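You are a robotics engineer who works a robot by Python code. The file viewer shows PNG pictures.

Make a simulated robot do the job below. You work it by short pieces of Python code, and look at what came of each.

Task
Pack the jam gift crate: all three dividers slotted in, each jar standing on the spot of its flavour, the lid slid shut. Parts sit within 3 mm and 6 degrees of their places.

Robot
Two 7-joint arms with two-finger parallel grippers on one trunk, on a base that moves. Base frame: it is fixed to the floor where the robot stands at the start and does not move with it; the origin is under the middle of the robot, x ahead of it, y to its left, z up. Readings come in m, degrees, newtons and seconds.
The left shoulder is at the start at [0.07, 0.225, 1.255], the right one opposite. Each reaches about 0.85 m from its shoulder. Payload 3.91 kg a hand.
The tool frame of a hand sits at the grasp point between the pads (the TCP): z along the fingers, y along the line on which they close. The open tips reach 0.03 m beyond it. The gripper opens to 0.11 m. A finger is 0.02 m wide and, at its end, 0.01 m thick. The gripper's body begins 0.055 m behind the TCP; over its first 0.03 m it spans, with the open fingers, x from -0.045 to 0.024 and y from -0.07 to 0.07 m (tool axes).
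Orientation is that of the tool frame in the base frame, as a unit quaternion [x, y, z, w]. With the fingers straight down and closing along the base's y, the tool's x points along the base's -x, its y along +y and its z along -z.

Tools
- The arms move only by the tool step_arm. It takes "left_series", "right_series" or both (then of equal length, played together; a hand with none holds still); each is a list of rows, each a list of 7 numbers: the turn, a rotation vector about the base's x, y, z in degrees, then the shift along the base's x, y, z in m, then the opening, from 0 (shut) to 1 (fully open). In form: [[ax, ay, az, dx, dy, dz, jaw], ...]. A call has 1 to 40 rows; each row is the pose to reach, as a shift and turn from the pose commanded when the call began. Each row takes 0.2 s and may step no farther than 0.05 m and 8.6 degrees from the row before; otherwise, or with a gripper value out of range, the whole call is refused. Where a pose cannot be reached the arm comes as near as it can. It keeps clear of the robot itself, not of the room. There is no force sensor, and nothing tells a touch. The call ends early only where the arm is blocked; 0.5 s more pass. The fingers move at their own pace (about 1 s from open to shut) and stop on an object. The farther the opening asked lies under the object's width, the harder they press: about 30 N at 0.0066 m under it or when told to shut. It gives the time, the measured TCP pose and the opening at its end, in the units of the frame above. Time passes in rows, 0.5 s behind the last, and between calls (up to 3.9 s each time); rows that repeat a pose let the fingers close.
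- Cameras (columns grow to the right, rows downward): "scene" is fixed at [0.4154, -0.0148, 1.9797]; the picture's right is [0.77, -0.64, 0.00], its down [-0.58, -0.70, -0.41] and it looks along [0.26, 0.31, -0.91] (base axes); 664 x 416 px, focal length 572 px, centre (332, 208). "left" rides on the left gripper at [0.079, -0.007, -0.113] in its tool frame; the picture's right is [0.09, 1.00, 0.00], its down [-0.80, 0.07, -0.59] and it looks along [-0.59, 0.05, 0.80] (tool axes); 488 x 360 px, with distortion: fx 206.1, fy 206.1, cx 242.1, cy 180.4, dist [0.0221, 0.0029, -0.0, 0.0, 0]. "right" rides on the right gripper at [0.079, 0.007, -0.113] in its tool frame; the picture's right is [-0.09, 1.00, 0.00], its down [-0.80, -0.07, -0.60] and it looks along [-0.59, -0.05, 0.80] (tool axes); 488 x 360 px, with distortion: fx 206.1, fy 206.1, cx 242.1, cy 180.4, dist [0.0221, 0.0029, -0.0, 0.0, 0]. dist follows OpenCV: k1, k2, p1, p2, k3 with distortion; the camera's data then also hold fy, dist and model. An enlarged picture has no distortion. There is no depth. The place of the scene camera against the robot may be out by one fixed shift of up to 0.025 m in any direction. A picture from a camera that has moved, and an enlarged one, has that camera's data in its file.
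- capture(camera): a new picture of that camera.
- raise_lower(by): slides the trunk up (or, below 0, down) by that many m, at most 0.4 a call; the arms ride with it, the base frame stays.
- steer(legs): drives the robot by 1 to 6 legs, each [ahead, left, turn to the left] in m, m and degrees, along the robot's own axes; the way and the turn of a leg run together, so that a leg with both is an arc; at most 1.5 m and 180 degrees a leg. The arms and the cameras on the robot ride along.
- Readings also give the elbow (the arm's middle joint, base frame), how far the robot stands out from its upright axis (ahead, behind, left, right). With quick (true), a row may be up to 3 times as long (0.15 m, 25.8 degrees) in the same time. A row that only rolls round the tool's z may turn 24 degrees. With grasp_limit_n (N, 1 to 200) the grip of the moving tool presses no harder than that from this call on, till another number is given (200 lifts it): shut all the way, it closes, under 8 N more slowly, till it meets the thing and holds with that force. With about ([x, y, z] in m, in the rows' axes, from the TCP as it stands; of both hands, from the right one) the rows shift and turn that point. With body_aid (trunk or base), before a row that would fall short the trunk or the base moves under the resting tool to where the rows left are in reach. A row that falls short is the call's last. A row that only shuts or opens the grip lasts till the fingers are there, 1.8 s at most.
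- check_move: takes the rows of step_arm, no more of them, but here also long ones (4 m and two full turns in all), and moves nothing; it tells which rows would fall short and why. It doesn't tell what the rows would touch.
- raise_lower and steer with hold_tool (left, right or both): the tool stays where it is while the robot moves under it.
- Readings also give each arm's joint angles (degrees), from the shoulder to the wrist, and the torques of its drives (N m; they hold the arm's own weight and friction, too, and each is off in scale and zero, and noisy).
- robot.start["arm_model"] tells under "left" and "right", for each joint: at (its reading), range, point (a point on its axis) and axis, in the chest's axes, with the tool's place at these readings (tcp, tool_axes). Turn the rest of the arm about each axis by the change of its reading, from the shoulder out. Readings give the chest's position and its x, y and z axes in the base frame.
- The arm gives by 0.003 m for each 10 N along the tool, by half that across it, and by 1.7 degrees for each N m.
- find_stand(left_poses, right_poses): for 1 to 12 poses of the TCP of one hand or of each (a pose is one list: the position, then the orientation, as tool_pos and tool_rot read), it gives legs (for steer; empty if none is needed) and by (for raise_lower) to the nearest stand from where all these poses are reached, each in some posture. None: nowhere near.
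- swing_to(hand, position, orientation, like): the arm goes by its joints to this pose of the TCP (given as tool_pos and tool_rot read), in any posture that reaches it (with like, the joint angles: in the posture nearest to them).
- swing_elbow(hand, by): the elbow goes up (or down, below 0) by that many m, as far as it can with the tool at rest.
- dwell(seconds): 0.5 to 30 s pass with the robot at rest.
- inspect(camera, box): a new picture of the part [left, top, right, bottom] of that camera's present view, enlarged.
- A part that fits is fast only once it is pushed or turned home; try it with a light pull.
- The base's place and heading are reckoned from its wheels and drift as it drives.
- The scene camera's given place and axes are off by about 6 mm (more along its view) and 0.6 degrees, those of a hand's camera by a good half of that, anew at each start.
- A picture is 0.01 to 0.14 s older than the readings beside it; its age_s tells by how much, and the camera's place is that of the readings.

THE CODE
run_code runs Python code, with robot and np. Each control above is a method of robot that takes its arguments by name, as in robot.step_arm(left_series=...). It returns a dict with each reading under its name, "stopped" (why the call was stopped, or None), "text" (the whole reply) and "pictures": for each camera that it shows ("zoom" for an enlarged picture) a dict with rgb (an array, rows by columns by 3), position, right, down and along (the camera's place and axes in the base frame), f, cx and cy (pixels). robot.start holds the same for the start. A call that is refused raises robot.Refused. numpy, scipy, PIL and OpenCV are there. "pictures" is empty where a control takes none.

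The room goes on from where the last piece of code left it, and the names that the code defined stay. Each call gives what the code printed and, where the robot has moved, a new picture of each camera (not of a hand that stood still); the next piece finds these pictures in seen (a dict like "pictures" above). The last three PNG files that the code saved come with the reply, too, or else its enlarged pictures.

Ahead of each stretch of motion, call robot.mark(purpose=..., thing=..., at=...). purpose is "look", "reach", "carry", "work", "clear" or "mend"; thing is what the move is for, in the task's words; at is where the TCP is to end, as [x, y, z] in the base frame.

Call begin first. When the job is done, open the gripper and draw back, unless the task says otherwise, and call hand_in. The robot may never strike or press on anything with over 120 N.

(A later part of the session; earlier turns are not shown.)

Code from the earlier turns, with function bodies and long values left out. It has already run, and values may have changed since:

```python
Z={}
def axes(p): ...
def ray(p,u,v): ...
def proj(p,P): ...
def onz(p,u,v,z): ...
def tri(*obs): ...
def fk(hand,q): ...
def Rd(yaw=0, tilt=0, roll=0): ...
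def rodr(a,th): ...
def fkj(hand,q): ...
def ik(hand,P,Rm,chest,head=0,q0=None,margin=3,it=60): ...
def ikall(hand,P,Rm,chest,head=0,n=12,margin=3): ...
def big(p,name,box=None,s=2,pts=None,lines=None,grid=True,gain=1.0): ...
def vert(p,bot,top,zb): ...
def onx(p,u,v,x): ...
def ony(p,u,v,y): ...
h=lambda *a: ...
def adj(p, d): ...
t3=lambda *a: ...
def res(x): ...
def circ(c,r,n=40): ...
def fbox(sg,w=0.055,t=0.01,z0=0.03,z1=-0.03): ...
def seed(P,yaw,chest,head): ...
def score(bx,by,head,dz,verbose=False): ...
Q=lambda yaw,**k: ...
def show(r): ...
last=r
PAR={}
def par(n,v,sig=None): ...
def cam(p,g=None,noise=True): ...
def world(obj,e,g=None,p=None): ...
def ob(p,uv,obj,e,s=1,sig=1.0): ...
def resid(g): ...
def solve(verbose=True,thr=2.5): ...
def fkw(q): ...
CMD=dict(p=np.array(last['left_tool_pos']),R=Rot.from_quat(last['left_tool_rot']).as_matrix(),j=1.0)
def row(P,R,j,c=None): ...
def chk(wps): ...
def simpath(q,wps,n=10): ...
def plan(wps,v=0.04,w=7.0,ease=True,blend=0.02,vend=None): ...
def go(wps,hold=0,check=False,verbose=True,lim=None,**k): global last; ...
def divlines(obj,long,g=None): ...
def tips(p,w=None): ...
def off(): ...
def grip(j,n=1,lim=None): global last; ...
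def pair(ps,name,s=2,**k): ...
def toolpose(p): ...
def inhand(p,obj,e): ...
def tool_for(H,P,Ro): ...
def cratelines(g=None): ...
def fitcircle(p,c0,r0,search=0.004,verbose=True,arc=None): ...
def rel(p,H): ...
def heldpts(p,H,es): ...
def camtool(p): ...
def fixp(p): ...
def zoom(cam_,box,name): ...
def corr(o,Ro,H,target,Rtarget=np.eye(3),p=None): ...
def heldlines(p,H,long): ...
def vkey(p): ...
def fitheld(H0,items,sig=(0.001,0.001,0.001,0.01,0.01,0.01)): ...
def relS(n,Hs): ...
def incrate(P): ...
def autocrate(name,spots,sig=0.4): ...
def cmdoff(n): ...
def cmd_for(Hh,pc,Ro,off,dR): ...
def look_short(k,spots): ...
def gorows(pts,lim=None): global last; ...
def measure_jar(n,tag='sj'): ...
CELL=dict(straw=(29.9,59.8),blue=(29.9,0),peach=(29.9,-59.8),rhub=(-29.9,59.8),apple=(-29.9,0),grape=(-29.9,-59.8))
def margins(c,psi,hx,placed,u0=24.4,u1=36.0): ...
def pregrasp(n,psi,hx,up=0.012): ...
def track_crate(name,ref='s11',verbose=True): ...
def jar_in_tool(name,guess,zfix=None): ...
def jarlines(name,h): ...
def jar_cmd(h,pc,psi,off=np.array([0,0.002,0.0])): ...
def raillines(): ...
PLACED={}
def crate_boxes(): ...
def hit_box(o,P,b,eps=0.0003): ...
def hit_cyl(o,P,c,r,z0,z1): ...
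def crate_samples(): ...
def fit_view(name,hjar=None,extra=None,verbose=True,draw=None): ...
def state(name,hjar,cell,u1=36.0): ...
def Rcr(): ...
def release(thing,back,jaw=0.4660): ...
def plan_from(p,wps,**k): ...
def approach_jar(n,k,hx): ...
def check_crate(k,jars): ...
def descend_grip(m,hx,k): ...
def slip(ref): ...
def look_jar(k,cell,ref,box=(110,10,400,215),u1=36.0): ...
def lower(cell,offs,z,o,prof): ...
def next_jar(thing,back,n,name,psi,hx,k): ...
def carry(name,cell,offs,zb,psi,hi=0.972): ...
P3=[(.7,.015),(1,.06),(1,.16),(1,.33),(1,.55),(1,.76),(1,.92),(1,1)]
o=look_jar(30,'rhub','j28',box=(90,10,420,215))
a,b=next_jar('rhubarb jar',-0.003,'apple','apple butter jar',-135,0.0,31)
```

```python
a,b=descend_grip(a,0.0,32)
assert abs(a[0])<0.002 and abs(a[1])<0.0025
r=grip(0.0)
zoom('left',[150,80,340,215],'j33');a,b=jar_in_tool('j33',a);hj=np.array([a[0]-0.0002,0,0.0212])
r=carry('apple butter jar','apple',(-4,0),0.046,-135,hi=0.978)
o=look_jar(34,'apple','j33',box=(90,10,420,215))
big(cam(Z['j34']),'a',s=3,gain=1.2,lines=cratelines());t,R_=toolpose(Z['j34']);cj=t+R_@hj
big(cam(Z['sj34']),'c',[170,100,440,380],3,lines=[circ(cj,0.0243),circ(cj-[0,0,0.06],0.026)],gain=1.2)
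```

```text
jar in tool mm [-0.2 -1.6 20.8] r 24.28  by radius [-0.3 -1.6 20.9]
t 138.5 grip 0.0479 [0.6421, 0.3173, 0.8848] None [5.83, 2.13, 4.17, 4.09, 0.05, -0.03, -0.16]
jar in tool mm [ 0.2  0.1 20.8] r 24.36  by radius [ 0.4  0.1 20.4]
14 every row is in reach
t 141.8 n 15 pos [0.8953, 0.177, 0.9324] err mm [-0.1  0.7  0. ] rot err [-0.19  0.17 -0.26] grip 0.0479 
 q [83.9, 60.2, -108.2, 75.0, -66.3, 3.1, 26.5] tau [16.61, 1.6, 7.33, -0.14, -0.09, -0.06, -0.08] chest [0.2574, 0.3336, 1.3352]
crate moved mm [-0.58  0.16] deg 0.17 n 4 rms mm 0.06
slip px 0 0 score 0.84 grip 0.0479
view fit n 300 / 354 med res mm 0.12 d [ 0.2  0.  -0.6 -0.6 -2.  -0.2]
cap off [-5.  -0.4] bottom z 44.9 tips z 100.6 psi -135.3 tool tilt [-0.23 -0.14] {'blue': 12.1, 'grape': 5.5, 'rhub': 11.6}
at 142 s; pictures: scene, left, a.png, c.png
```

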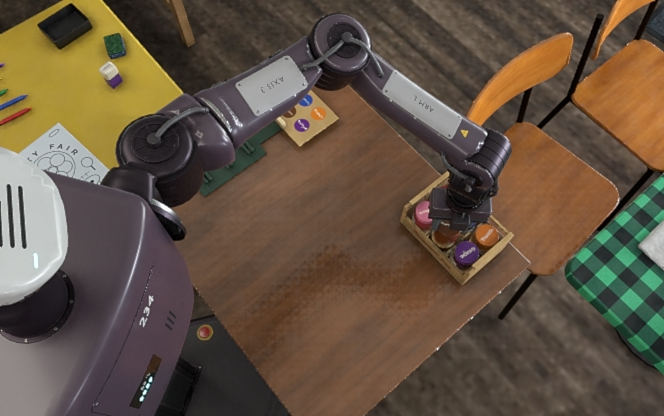

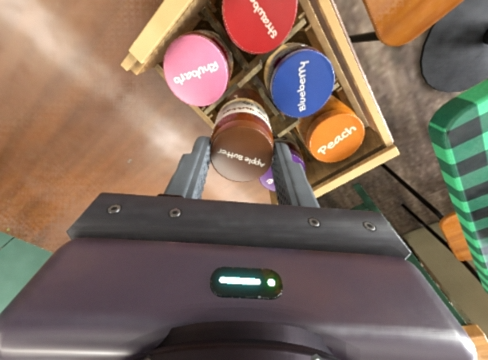

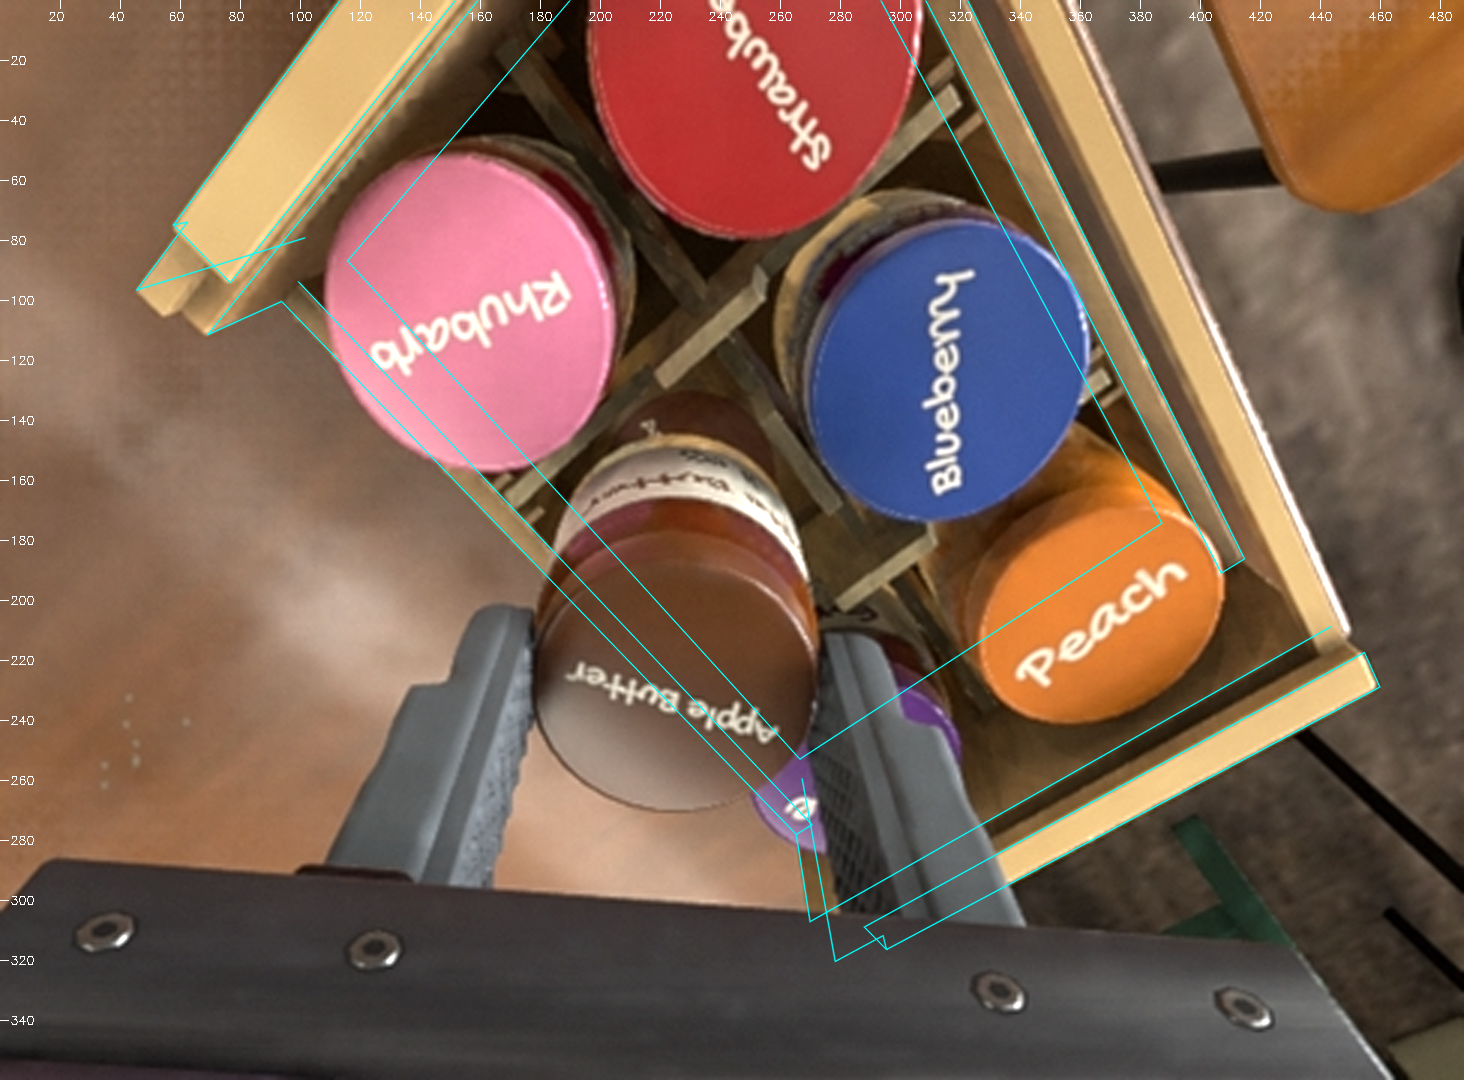

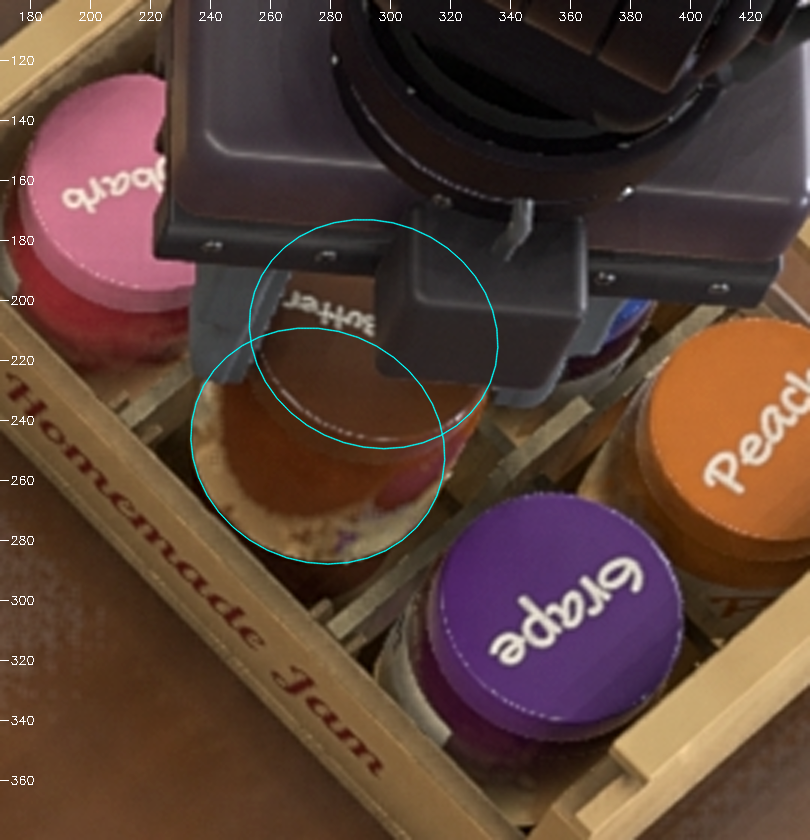

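```python
r=lower('apple',(-0.2,-0.2),0.0048,o,[(.6,.01),(1,.04),(1,.14),(1,.32),(1,.55),(1,.76),(1,.92),(1,1)])
o=look_jar(35,'apple','j33',box=(90,10,420,215))
big(cam(Z['j35']),'a',s=2,gain=1.2,lines=cratelines())
zoom('scene',[240,60,350,155],'s35l');pair([Z['lid'],Z['s35l']],'c',s=1)
print({k:round(PAR[k]*1000,1) for k in ('lX','lY','lA','lW','lL','lz','lt','h0','h1','hy','hz','W','L','tw','gd','hl','hg','ht','sb','tf')})
```

```text
t 143.7 err [0.5 2.3 0.7] grip 0.0479 tau [16.37, 2.65, 6.73, -0.33, 0.04, -0.09, -0.1]
crate moved mm [-0.59  0.16] deg 0.17 n 4 rms mm 0.06
slip px 0 0 score 0.85 grip 0.0479
view fit n 270 / 283 med res mm 0.24 d [ 0.8  0.2 -0.5  0.4 -0.3  0.4]
cap off [1.1 0.7] bottom z 6.1 tips z 61.8 psi -135.3 tool tilt [-0.3 -0.2] {'blue': 6.4, 'grape': 9.7, 'rhub': 7.1}
{'lX': np.float64(861.3), 'lY': np.float64(656.5), 'lA': np.float64(17.3), 'lW': np.float64(60.7), 'lL': np.float64(91.7), 'lz': np.float64(17.7), 'lt': np.float64(3.6), 'h0': np.float64(-60.1), 'h1': np.float64(-51.6), 'hy': np.float64(29.3), 'hz': np.float64(13.5), 'W': np.float64(63.5), 'L': np.float64(97.4), 'tw': np.float64(9.7), 'gd': np.float64(5.2), 'hl': np.float64(74.4), 'hg': np.float64(80.9), 'ht': np.float64(85.7), 'sb': np.float64(14.2), 'tf': np.float64(5.4)}
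at 144 s; pictures: scene, left, a.png, c.png
```

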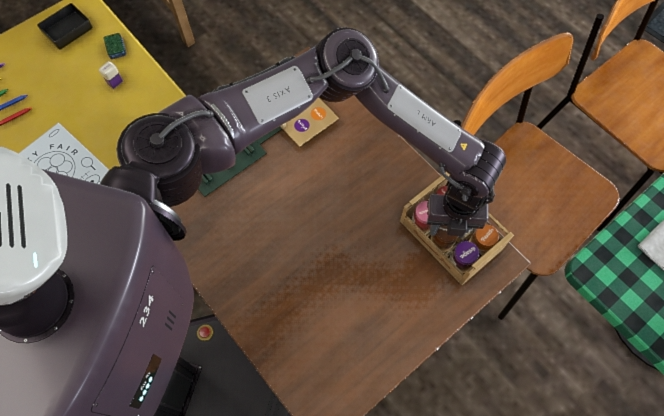

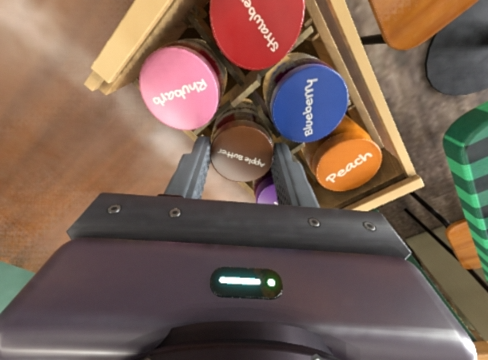

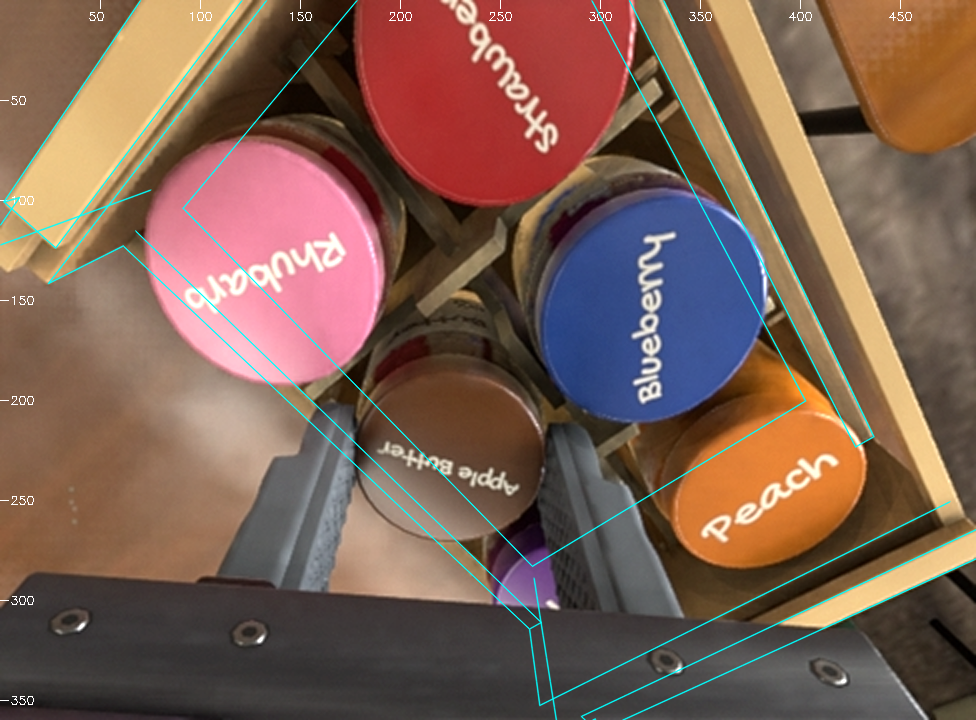

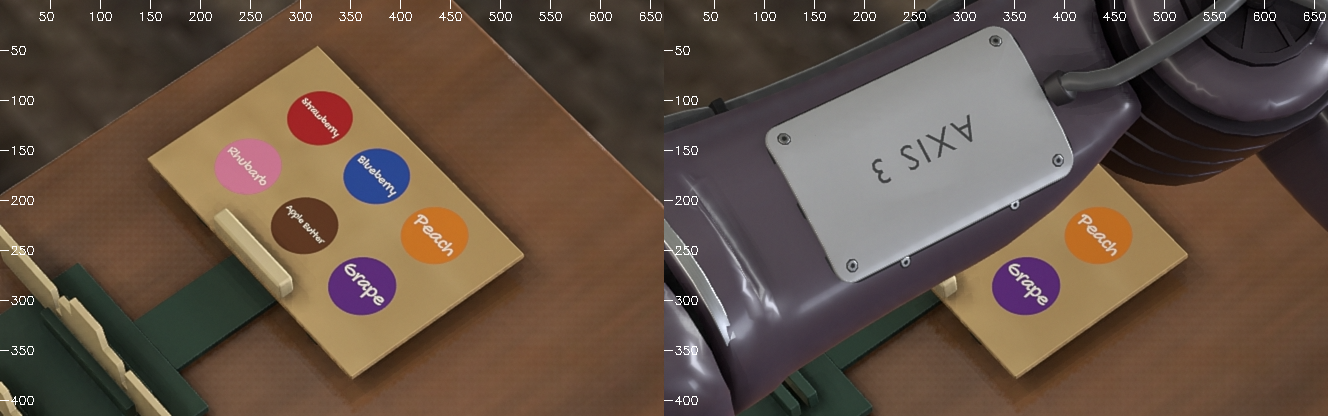

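```python
PLACED['apple']=(np.array(CELL['apple'])+[1.1,0.7])/1000
p0,R=release('apple butter jar',0.0)
Ph=world('l','((h0+h1)/2,0,lz)');Rg=Rd(-90+np.degrees(PAR['lA']));OFFL=np.array([0,0.0025,0.0005]);T=Ph+[0,0,0.03+0.0135+0.008]-OFFL
pre=[(p0+[0,0,0.002],R,0.466),(p0+[0,0,0.012],R,0.466),(p0+[-0.002,0.002,0.032],R,0.466),(p0+[-0.008,0.012,0.052],R,0.46)]
pts=pre+plan_from(pre[-1],[(p0+[-0.03,0.13,0.058],Rd(-122),0.4),(T+[0.004,-0.03,0.03],Rg,0.27),(T,Rg,0.27)],blend=0.015,w=8.0)
rr=robot.check_move(left_series=[row(*p) for p in pts]);print(len(pts),rr['text']);assert 'every row' in rr['text']
robot.mark(purpose='reach',thing='lid',at=(T-[0,0,0.0195]).tolist())
r=gorows(pts+[pts[-1]]);print(r['left_joint angles'])
out=check_crate(36,list(PLACED))
def lidlines(T_=None):
    g=PAR;f=T_ or (lambda q:world('l',q));lW,lL,lz,lt,h0,h1,hy,hz=[g[k] for k in('lW','lL','lz','lt','h0','h1','hy','hz')]
    return [[f(q) for q in [(-lW,-lL,z),(-lW,lL,z),(lW,lL,z),(lW,-lL,z),(-lW,-lL,z)]] for z in (lz,)]+[[f(q) for q in [(h0,-hy,lz+hz),(h0,hy,lz+hz),(h1,hy,lz+hz),(h1,-hy,lz+hz),(h0,-hy,lz+hz)]]]
zoom('left',[190,0,488,220],'l1');big(cam(Z['l1']),'a',s=3,lines=lidlines())
```

```text
t 144.6 grip 0.0516 [0.9005, 0.1793, 0.8933] None [15.33, 1.41, 6.07, -1.14, -0.13, 0.09, -0.15]
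19 every row is in reach
t 149.0 err [-0.2  3.  -0.4] grip 0.0298 tau [-4.41, 2.66, 5.17, -1.25, 0.02, 0.06, -0.21]
[83.4, 123.5, -130.2, 87.8, -44.4, 5.4, 20.5]
crate moved mm [-0.61  0.15] deg 0.14 n 6 rms mm 0.1
straw off [ 1.  -0.6] r 24.15
peach off [-0.4  0. ] r 24.18
blue off [-1.1 -0.2] r 24.12
grape off [-0.2  0.2] r 24.15
rhub off [0.4 0.7] r 24.23
apple off [1.6 1.8] r 24.14
at 149 s; pictures: scene, left, c.png, a.png
```

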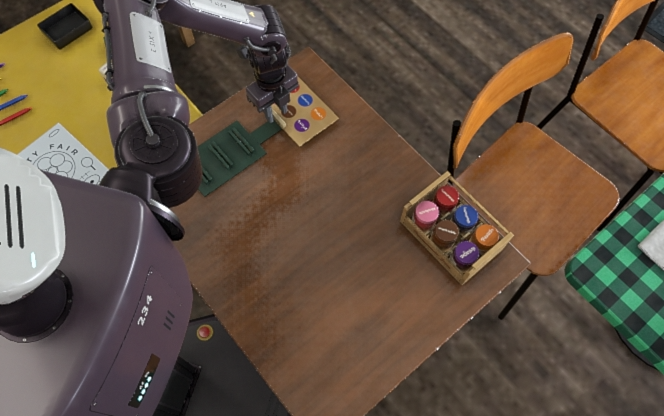

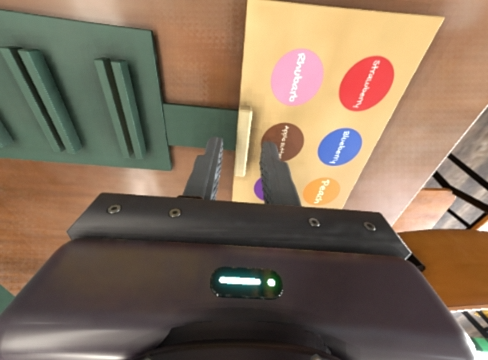

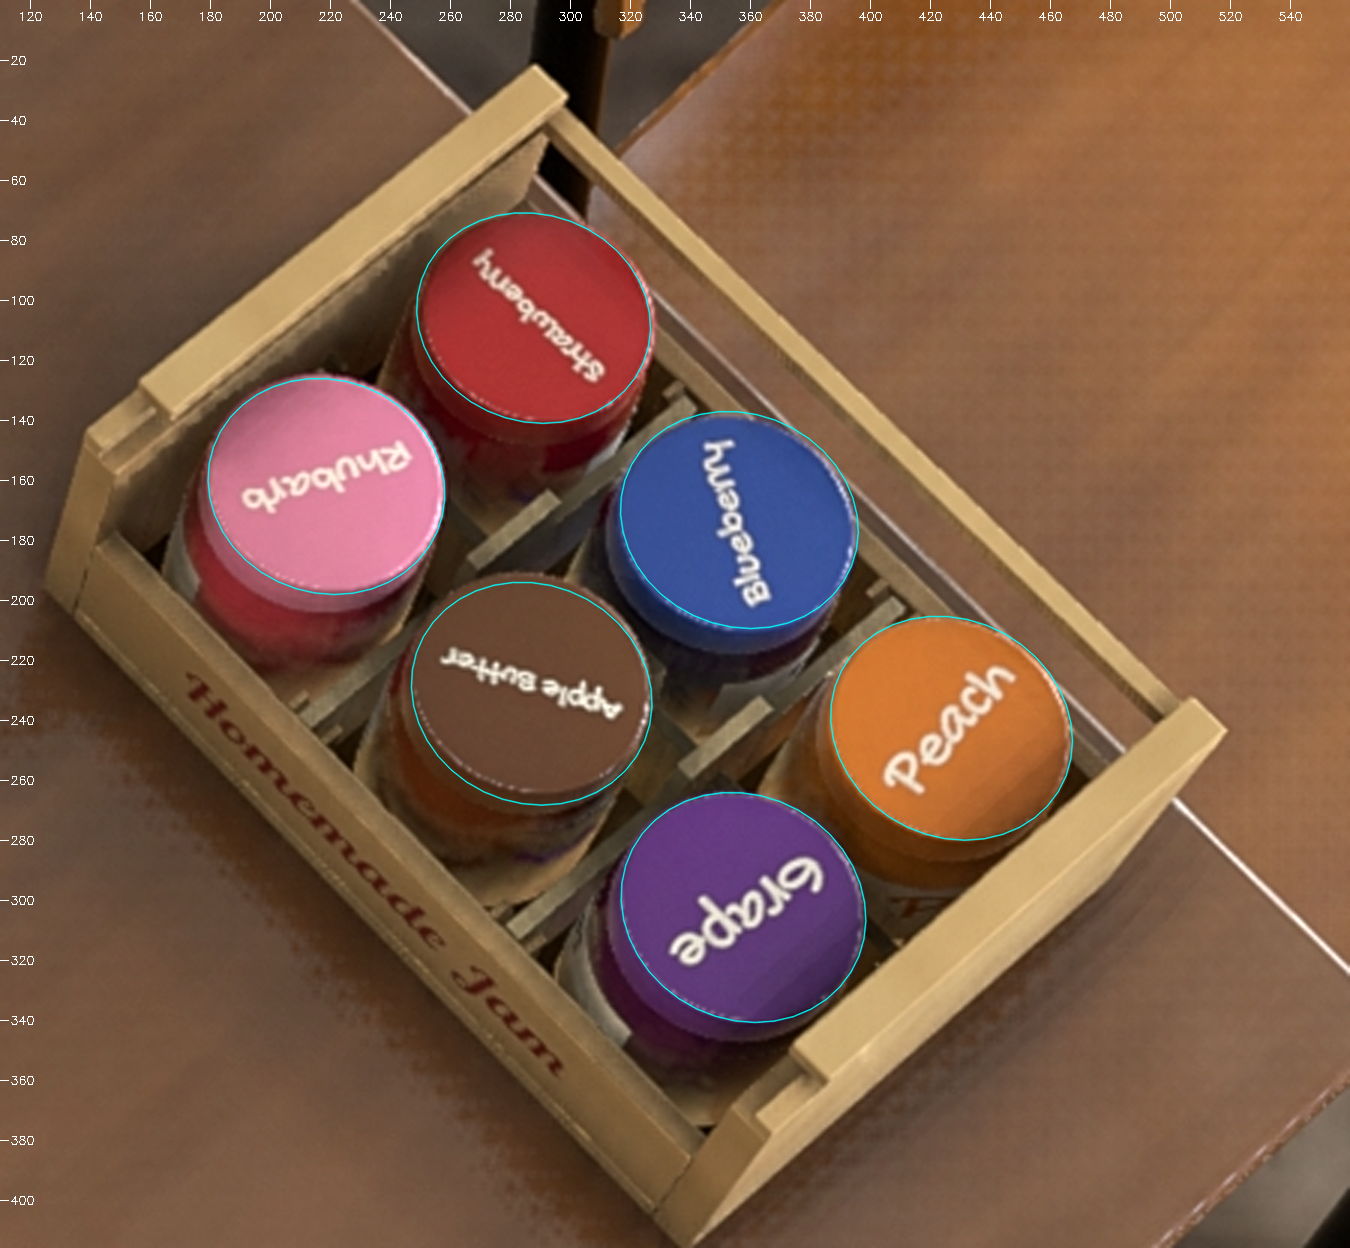

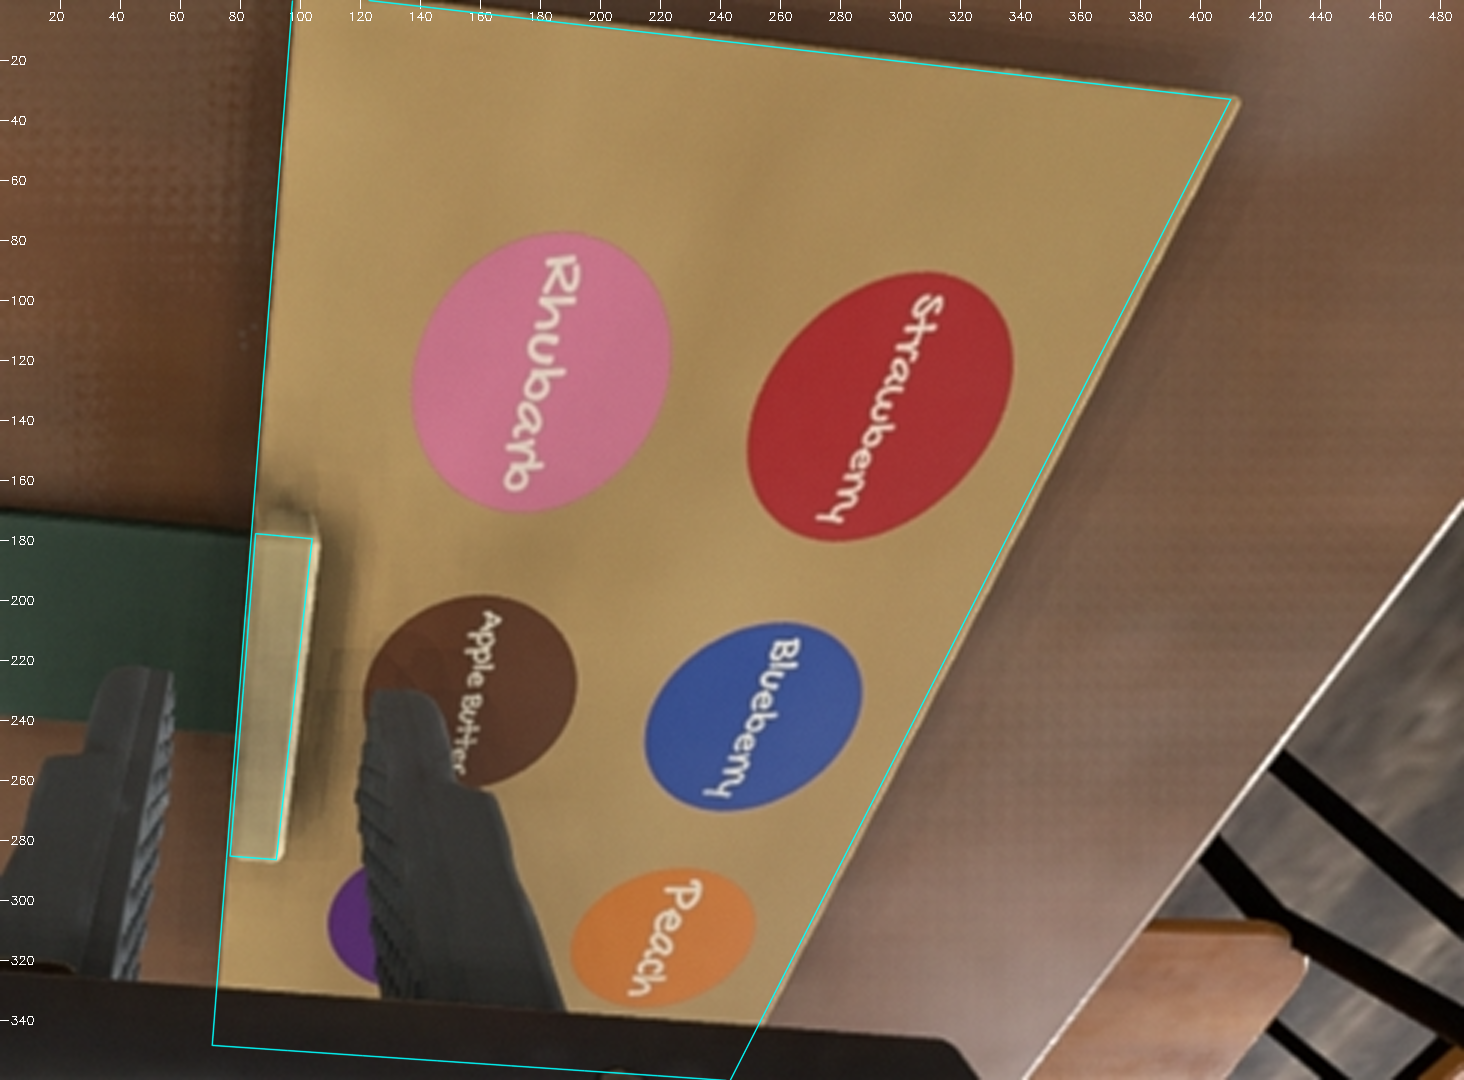

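```python
import inspect as _i
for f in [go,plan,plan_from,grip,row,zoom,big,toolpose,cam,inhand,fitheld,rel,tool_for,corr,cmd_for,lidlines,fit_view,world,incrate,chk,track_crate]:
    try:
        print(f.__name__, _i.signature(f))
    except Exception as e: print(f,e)
print({k:(round(float(v),5) if np.isscalar(v) else v) for k,v in PAR.items()})
print(CMD)
print(last['text'])
```

```text
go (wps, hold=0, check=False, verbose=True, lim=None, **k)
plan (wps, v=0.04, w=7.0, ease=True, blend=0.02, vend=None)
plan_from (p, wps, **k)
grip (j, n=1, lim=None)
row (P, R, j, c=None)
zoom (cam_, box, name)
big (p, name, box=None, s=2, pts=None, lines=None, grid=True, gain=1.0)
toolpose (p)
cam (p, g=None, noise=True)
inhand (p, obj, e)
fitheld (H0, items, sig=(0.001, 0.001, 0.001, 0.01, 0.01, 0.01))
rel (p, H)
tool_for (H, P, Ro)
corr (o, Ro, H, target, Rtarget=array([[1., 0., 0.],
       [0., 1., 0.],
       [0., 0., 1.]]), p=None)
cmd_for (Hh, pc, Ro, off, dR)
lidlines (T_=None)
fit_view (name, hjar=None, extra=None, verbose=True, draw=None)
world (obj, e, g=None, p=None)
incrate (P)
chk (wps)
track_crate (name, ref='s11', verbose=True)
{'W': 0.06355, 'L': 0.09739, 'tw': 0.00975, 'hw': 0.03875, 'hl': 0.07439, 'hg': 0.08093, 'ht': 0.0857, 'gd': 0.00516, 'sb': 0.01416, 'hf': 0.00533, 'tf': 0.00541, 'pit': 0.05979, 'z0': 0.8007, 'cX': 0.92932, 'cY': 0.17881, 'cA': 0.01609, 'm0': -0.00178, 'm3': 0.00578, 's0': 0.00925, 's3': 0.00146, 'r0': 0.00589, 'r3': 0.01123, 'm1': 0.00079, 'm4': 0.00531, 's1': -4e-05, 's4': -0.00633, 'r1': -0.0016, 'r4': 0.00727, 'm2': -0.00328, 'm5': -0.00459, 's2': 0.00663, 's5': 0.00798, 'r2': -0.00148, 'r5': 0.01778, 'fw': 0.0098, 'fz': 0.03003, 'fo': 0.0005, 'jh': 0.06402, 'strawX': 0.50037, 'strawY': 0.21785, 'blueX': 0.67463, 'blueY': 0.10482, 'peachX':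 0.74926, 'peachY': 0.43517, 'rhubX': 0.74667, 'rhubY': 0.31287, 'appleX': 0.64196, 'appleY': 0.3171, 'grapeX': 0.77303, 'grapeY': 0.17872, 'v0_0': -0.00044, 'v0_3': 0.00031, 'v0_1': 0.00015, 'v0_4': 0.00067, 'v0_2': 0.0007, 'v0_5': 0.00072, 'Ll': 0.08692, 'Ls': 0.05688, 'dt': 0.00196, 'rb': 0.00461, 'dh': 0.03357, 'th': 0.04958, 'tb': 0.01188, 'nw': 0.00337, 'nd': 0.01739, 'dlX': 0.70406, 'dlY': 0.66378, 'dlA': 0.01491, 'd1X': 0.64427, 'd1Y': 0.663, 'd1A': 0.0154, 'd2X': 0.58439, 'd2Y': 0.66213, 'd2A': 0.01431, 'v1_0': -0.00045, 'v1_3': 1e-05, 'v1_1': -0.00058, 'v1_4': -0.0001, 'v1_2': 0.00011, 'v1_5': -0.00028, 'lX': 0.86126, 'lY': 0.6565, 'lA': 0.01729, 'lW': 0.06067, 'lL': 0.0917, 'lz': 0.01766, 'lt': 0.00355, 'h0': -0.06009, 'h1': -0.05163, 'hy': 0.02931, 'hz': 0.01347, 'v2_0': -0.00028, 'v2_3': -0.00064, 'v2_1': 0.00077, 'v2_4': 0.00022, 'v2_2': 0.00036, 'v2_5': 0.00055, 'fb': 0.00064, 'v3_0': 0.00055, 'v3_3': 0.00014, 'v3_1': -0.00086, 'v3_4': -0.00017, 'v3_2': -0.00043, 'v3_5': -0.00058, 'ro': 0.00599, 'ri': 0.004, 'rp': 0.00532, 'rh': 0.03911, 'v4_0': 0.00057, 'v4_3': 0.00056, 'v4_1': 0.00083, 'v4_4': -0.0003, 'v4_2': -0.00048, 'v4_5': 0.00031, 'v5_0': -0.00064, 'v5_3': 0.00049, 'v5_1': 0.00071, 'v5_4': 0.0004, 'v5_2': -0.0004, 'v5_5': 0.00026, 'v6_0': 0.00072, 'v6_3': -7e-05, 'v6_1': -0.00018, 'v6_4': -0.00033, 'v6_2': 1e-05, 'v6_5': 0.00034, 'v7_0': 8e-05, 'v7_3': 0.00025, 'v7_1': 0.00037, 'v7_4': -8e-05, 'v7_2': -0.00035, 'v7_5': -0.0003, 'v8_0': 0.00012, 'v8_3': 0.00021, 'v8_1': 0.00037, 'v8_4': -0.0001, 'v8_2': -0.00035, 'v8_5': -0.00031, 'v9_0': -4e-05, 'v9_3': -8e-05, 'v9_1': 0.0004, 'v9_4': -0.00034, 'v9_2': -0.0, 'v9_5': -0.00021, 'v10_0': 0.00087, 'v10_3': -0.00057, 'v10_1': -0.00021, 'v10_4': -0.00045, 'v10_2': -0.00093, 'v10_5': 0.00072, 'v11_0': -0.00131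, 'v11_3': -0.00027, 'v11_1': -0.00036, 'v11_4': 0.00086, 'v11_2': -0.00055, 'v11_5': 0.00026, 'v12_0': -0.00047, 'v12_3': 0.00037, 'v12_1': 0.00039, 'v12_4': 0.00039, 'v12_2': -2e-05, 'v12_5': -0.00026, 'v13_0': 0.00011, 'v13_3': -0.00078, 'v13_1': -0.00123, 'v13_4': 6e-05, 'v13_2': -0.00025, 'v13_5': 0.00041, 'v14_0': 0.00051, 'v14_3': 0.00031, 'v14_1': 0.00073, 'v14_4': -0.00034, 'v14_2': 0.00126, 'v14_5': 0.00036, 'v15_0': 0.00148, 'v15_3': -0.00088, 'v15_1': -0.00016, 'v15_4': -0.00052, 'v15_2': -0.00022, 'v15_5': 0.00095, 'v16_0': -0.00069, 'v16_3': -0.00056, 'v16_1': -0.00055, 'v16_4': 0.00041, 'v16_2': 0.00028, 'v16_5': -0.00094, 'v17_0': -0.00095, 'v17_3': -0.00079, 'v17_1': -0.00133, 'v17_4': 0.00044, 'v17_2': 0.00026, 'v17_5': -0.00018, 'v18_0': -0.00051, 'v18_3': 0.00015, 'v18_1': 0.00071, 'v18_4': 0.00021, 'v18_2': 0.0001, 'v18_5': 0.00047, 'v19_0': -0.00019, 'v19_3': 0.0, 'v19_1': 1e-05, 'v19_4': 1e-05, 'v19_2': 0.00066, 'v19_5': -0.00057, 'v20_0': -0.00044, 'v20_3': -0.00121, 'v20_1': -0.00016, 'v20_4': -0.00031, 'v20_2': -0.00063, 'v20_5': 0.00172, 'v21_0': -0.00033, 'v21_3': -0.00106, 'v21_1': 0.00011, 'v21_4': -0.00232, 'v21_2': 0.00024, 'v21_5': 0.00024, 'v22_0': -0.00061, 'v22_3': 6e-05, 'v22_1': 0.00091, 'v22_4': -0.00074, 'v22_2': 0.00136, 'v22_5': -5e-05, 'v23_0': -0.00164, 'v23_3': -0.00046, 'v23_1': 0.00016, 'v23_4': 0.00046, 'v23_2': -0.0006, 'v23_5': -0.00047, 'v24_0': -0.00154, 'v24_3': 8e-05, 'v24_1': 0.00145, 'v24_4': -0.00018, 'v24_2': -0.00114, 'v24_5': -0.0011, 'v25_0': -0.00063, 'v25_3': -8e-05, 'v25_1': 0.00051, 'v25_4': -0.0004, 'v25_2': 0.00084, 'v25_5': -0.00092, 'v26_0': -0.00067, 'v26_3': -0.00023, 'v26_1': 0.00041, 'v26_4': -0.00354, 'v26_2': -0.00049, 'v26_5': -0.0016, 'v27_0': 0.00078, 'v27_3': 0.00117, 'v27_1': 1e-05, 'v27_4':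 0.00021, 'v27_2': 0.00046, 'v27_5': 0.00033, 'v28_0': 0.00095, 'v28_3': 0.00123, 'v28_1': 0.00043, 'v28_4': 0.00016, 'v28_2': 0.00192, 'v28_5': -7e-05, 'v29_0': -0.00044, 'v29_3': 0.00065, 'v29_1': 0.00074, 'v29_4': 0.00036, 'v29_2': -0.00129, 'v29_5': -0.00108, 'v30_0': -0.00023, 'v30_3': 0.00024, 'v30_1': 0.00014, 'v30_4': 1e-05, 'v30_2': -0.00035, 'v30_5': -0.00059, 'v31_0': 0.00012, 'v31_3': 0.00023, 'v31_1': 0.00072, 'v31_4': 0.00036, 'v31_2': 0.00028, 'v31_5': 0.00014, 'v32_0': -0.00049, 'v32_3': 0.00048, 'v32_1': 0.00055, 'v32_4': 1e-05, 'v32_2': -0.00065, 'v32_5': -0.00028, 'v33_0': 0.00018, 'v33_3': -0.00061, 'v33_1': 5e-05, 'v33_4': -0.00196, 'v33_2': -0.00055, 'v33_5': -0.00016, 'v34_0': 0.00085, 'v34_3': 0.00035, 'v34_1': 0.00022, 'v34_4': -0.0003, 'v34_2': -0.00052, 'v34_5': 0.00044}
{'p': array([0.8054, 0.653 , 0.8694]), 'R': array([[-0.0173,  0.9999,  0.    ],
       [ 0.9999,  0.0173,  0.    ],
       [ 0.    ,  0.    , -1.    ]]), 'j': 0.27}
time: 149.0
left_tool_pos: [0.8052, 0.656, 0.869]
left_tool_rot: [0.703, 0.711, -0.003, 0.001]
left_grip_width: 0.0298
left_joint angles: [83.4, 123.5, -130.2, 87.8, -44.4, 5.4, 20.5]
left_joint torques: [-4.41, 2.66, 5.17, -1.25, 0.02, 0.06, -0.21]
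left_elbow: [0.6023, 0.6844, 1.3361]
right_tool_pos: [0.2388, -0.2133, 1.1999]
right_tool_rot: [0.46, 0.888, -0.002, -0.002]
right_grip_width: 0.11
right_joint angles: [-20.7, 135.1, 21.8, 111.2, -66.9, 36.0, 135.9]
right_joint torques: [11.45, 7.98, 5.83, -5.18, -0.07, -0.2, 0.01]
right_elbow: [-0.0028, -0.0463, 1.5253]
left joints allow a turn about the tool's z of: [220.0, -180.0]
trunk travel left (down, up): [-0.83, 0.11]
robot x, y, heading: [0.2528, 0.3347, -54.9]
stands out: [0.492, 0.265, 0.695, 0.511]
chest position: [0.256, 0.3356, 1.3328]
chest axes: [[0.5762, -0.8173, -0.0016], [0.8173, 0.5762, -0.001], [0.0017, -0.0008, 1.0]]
at 149 s; pictures: none, as the robot has not moved
```

```python
r=robot.capture(camera='scene'); big(r['pictures']['scene'],'a',None,2,grid=False)
r=robot.capture(camera='left'); 
big(r['pictures']['left'],'b',None,2,lines=lidlines(),grid=False)
zoom('scene',[400,165,520,285],'sL0')
track_crate('sL0')
big(Z['sL0'],'c',None,1,grid=False)
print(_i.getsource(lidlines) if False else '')
```

```text
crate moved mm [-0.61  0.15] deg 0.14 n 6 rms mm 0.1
at 149 s; pictures: a.png, b.png, c.png
```

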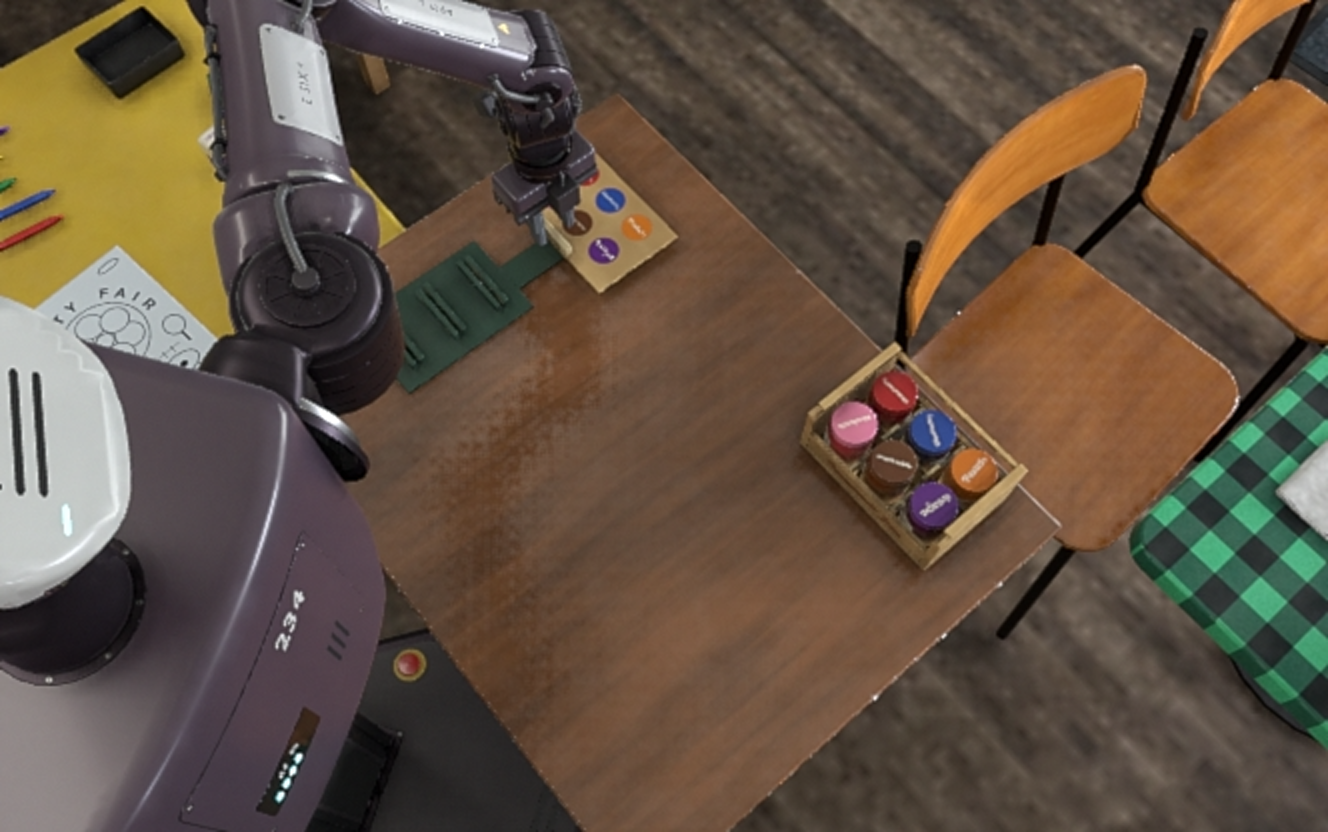

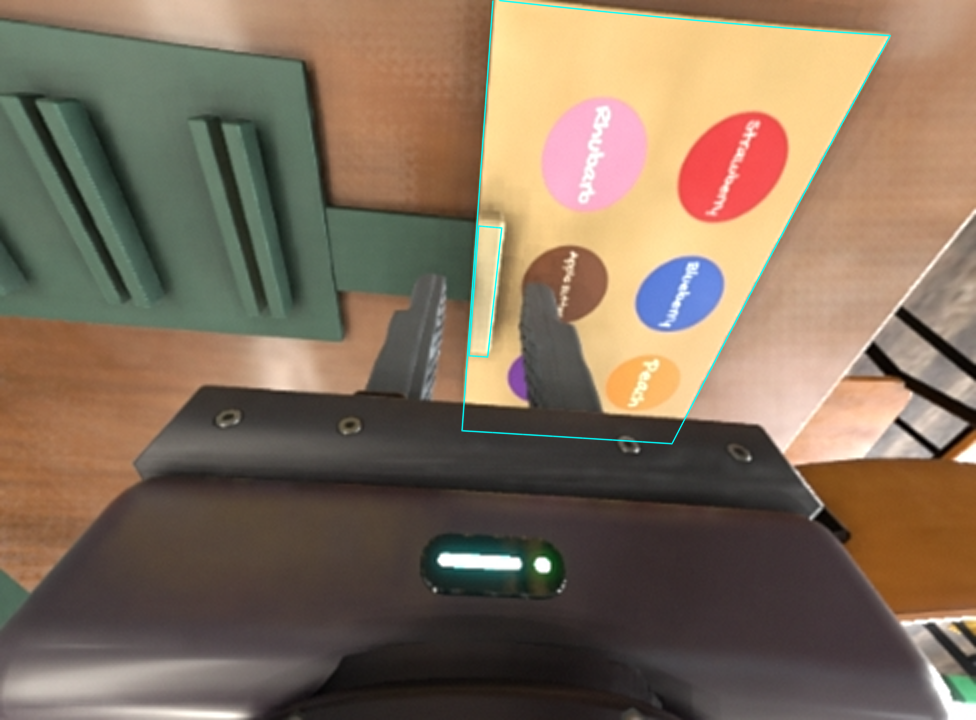

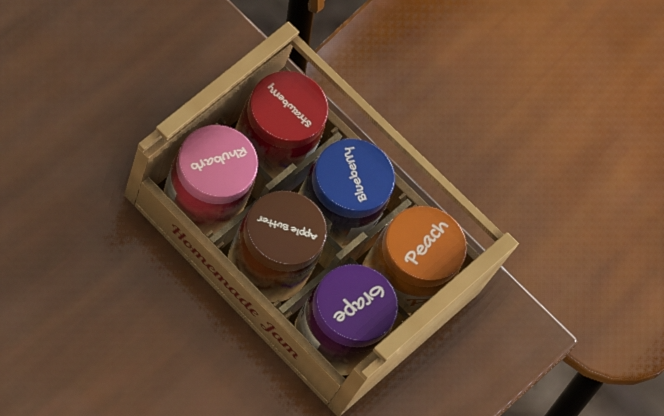

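```python
P=CMD['p'].copy(); P[2]-=0.0185
robot.mark(purpose='reach',thing='lid',at=[float(x) for x in P])
go([(P,CMD['R'],0.20)],v=0.03)
zoom('left',[170,60,330,200],'l2')
big(Z['l2'],'a',None,2,lines=lidlines(),grid=False)
zoom('scene',[240,70,350,160],'sl2')
big(Z['sl2'],'b',None,2,lines=lidlines(),grid=False)
```

```text
t 150.7 n 1 pos [0.806, 0.6559, 0.8509] err mm [0.6 2.9 0. ] rot err [-0.08  0.4   0.14] grip 0.0218 
 q [86.1, 121.3, -135.4, 85.4, -41.6, 5.7, 21.6] tau [-3.38, 0.54, 5.13, -1.02, -0.01, -0.1, -0.12] chest [0.2561, 0.3356, 1.3328]
at 151 s; pictures: scene, left, a.png, b.png
```

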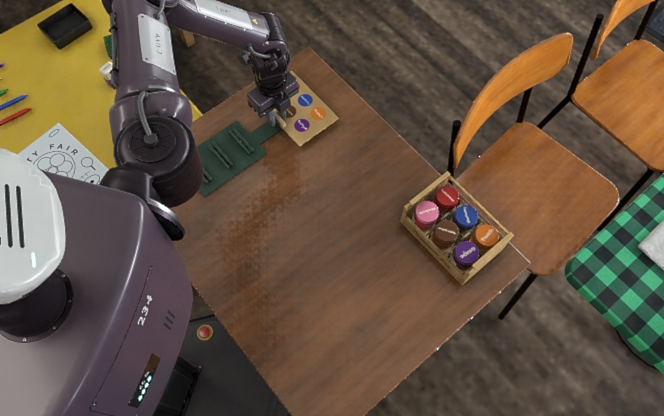

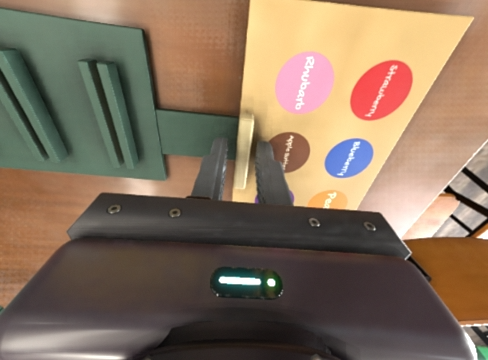

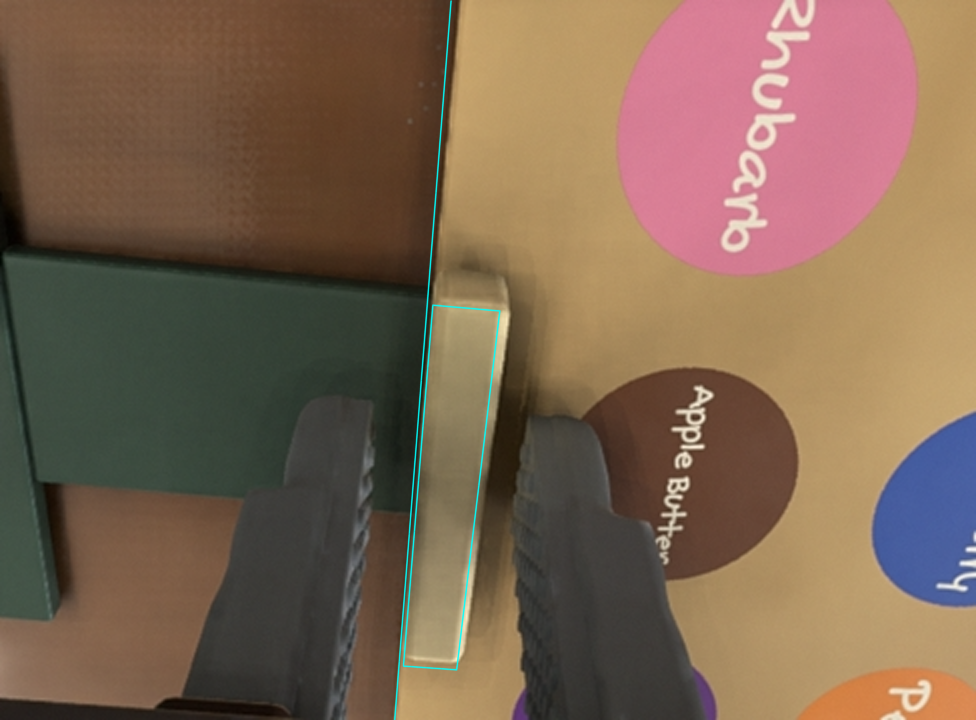

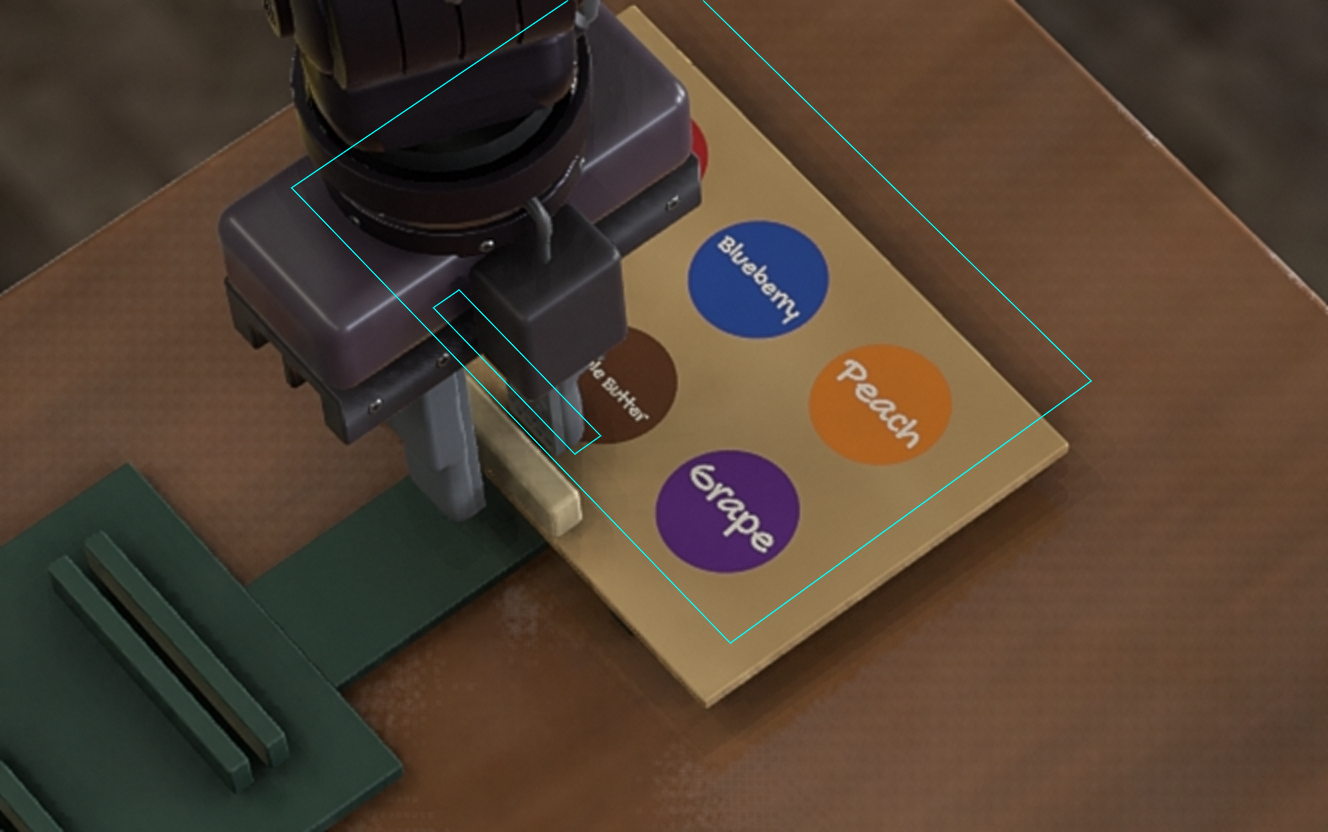

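```python
big(Z['sL0'],'a',None,2,lines=cratelines(),grid=False)
print(Z['sl2'].keys(), Z['sL0'].keys())
for k in ['sl2','sL0']:
    print({kk:Z[k][kk] for kk in Z[k] if kk!='rgb'})
import dis
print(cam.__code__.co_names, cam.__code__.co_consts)
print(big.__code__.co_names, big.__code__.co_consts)
```

```text
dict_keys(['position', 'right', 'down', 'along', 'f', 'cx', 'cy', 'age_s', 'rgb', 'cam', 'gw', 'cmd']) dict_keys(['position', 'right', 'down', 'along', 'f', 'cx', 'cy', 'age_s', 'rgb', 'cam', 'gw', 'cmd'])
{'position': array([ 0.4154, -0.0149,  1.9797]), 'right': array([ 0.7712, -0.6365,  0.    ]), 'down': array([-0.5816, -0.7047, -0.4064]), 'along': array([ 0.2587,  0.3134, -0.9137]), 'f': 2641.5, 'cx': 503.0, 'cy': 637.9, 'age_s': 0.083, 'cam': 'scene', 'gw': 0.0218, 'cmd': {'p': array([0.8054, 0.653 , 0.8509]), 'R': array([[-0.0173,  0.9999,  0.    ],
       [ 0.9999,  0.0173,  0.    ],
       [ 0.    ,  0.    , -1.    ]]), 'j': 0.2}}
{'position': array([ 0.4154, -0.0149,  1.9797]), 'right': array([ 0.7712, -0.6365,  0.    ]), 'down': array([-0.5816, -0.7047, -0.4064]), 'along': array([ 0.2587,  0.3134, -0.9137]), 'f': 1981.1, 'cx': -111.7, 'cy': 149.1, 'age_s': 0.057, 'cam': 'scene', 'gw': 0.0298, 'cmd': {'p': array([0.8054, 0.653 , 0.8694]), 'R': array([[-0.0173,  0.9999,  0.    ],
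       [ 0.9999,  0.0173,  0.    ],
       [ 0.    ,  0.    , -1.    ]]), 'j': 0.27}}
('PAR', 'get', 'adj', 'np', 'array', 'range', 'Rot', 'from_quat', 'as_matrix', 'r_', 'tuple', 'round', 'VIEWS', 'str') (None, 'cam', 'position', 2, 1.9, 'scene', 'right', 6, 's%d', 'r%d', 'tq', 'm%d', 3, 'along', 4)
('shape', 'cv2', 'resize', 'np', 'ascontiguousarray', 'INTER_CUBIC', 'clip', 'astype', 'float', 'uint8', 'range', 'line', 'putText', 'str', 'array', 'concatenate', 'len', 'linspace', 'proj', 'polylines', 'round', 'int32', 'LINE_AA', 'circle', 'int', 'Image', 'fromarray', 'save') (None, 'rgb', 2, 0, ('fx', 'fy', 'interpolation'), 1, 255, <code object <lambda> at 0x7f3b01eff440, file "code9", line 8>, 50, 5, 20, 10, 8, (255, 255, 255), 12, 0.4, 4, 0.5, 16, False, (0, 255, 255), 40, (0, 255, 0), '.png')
at 151 s; pictures: a.png
```

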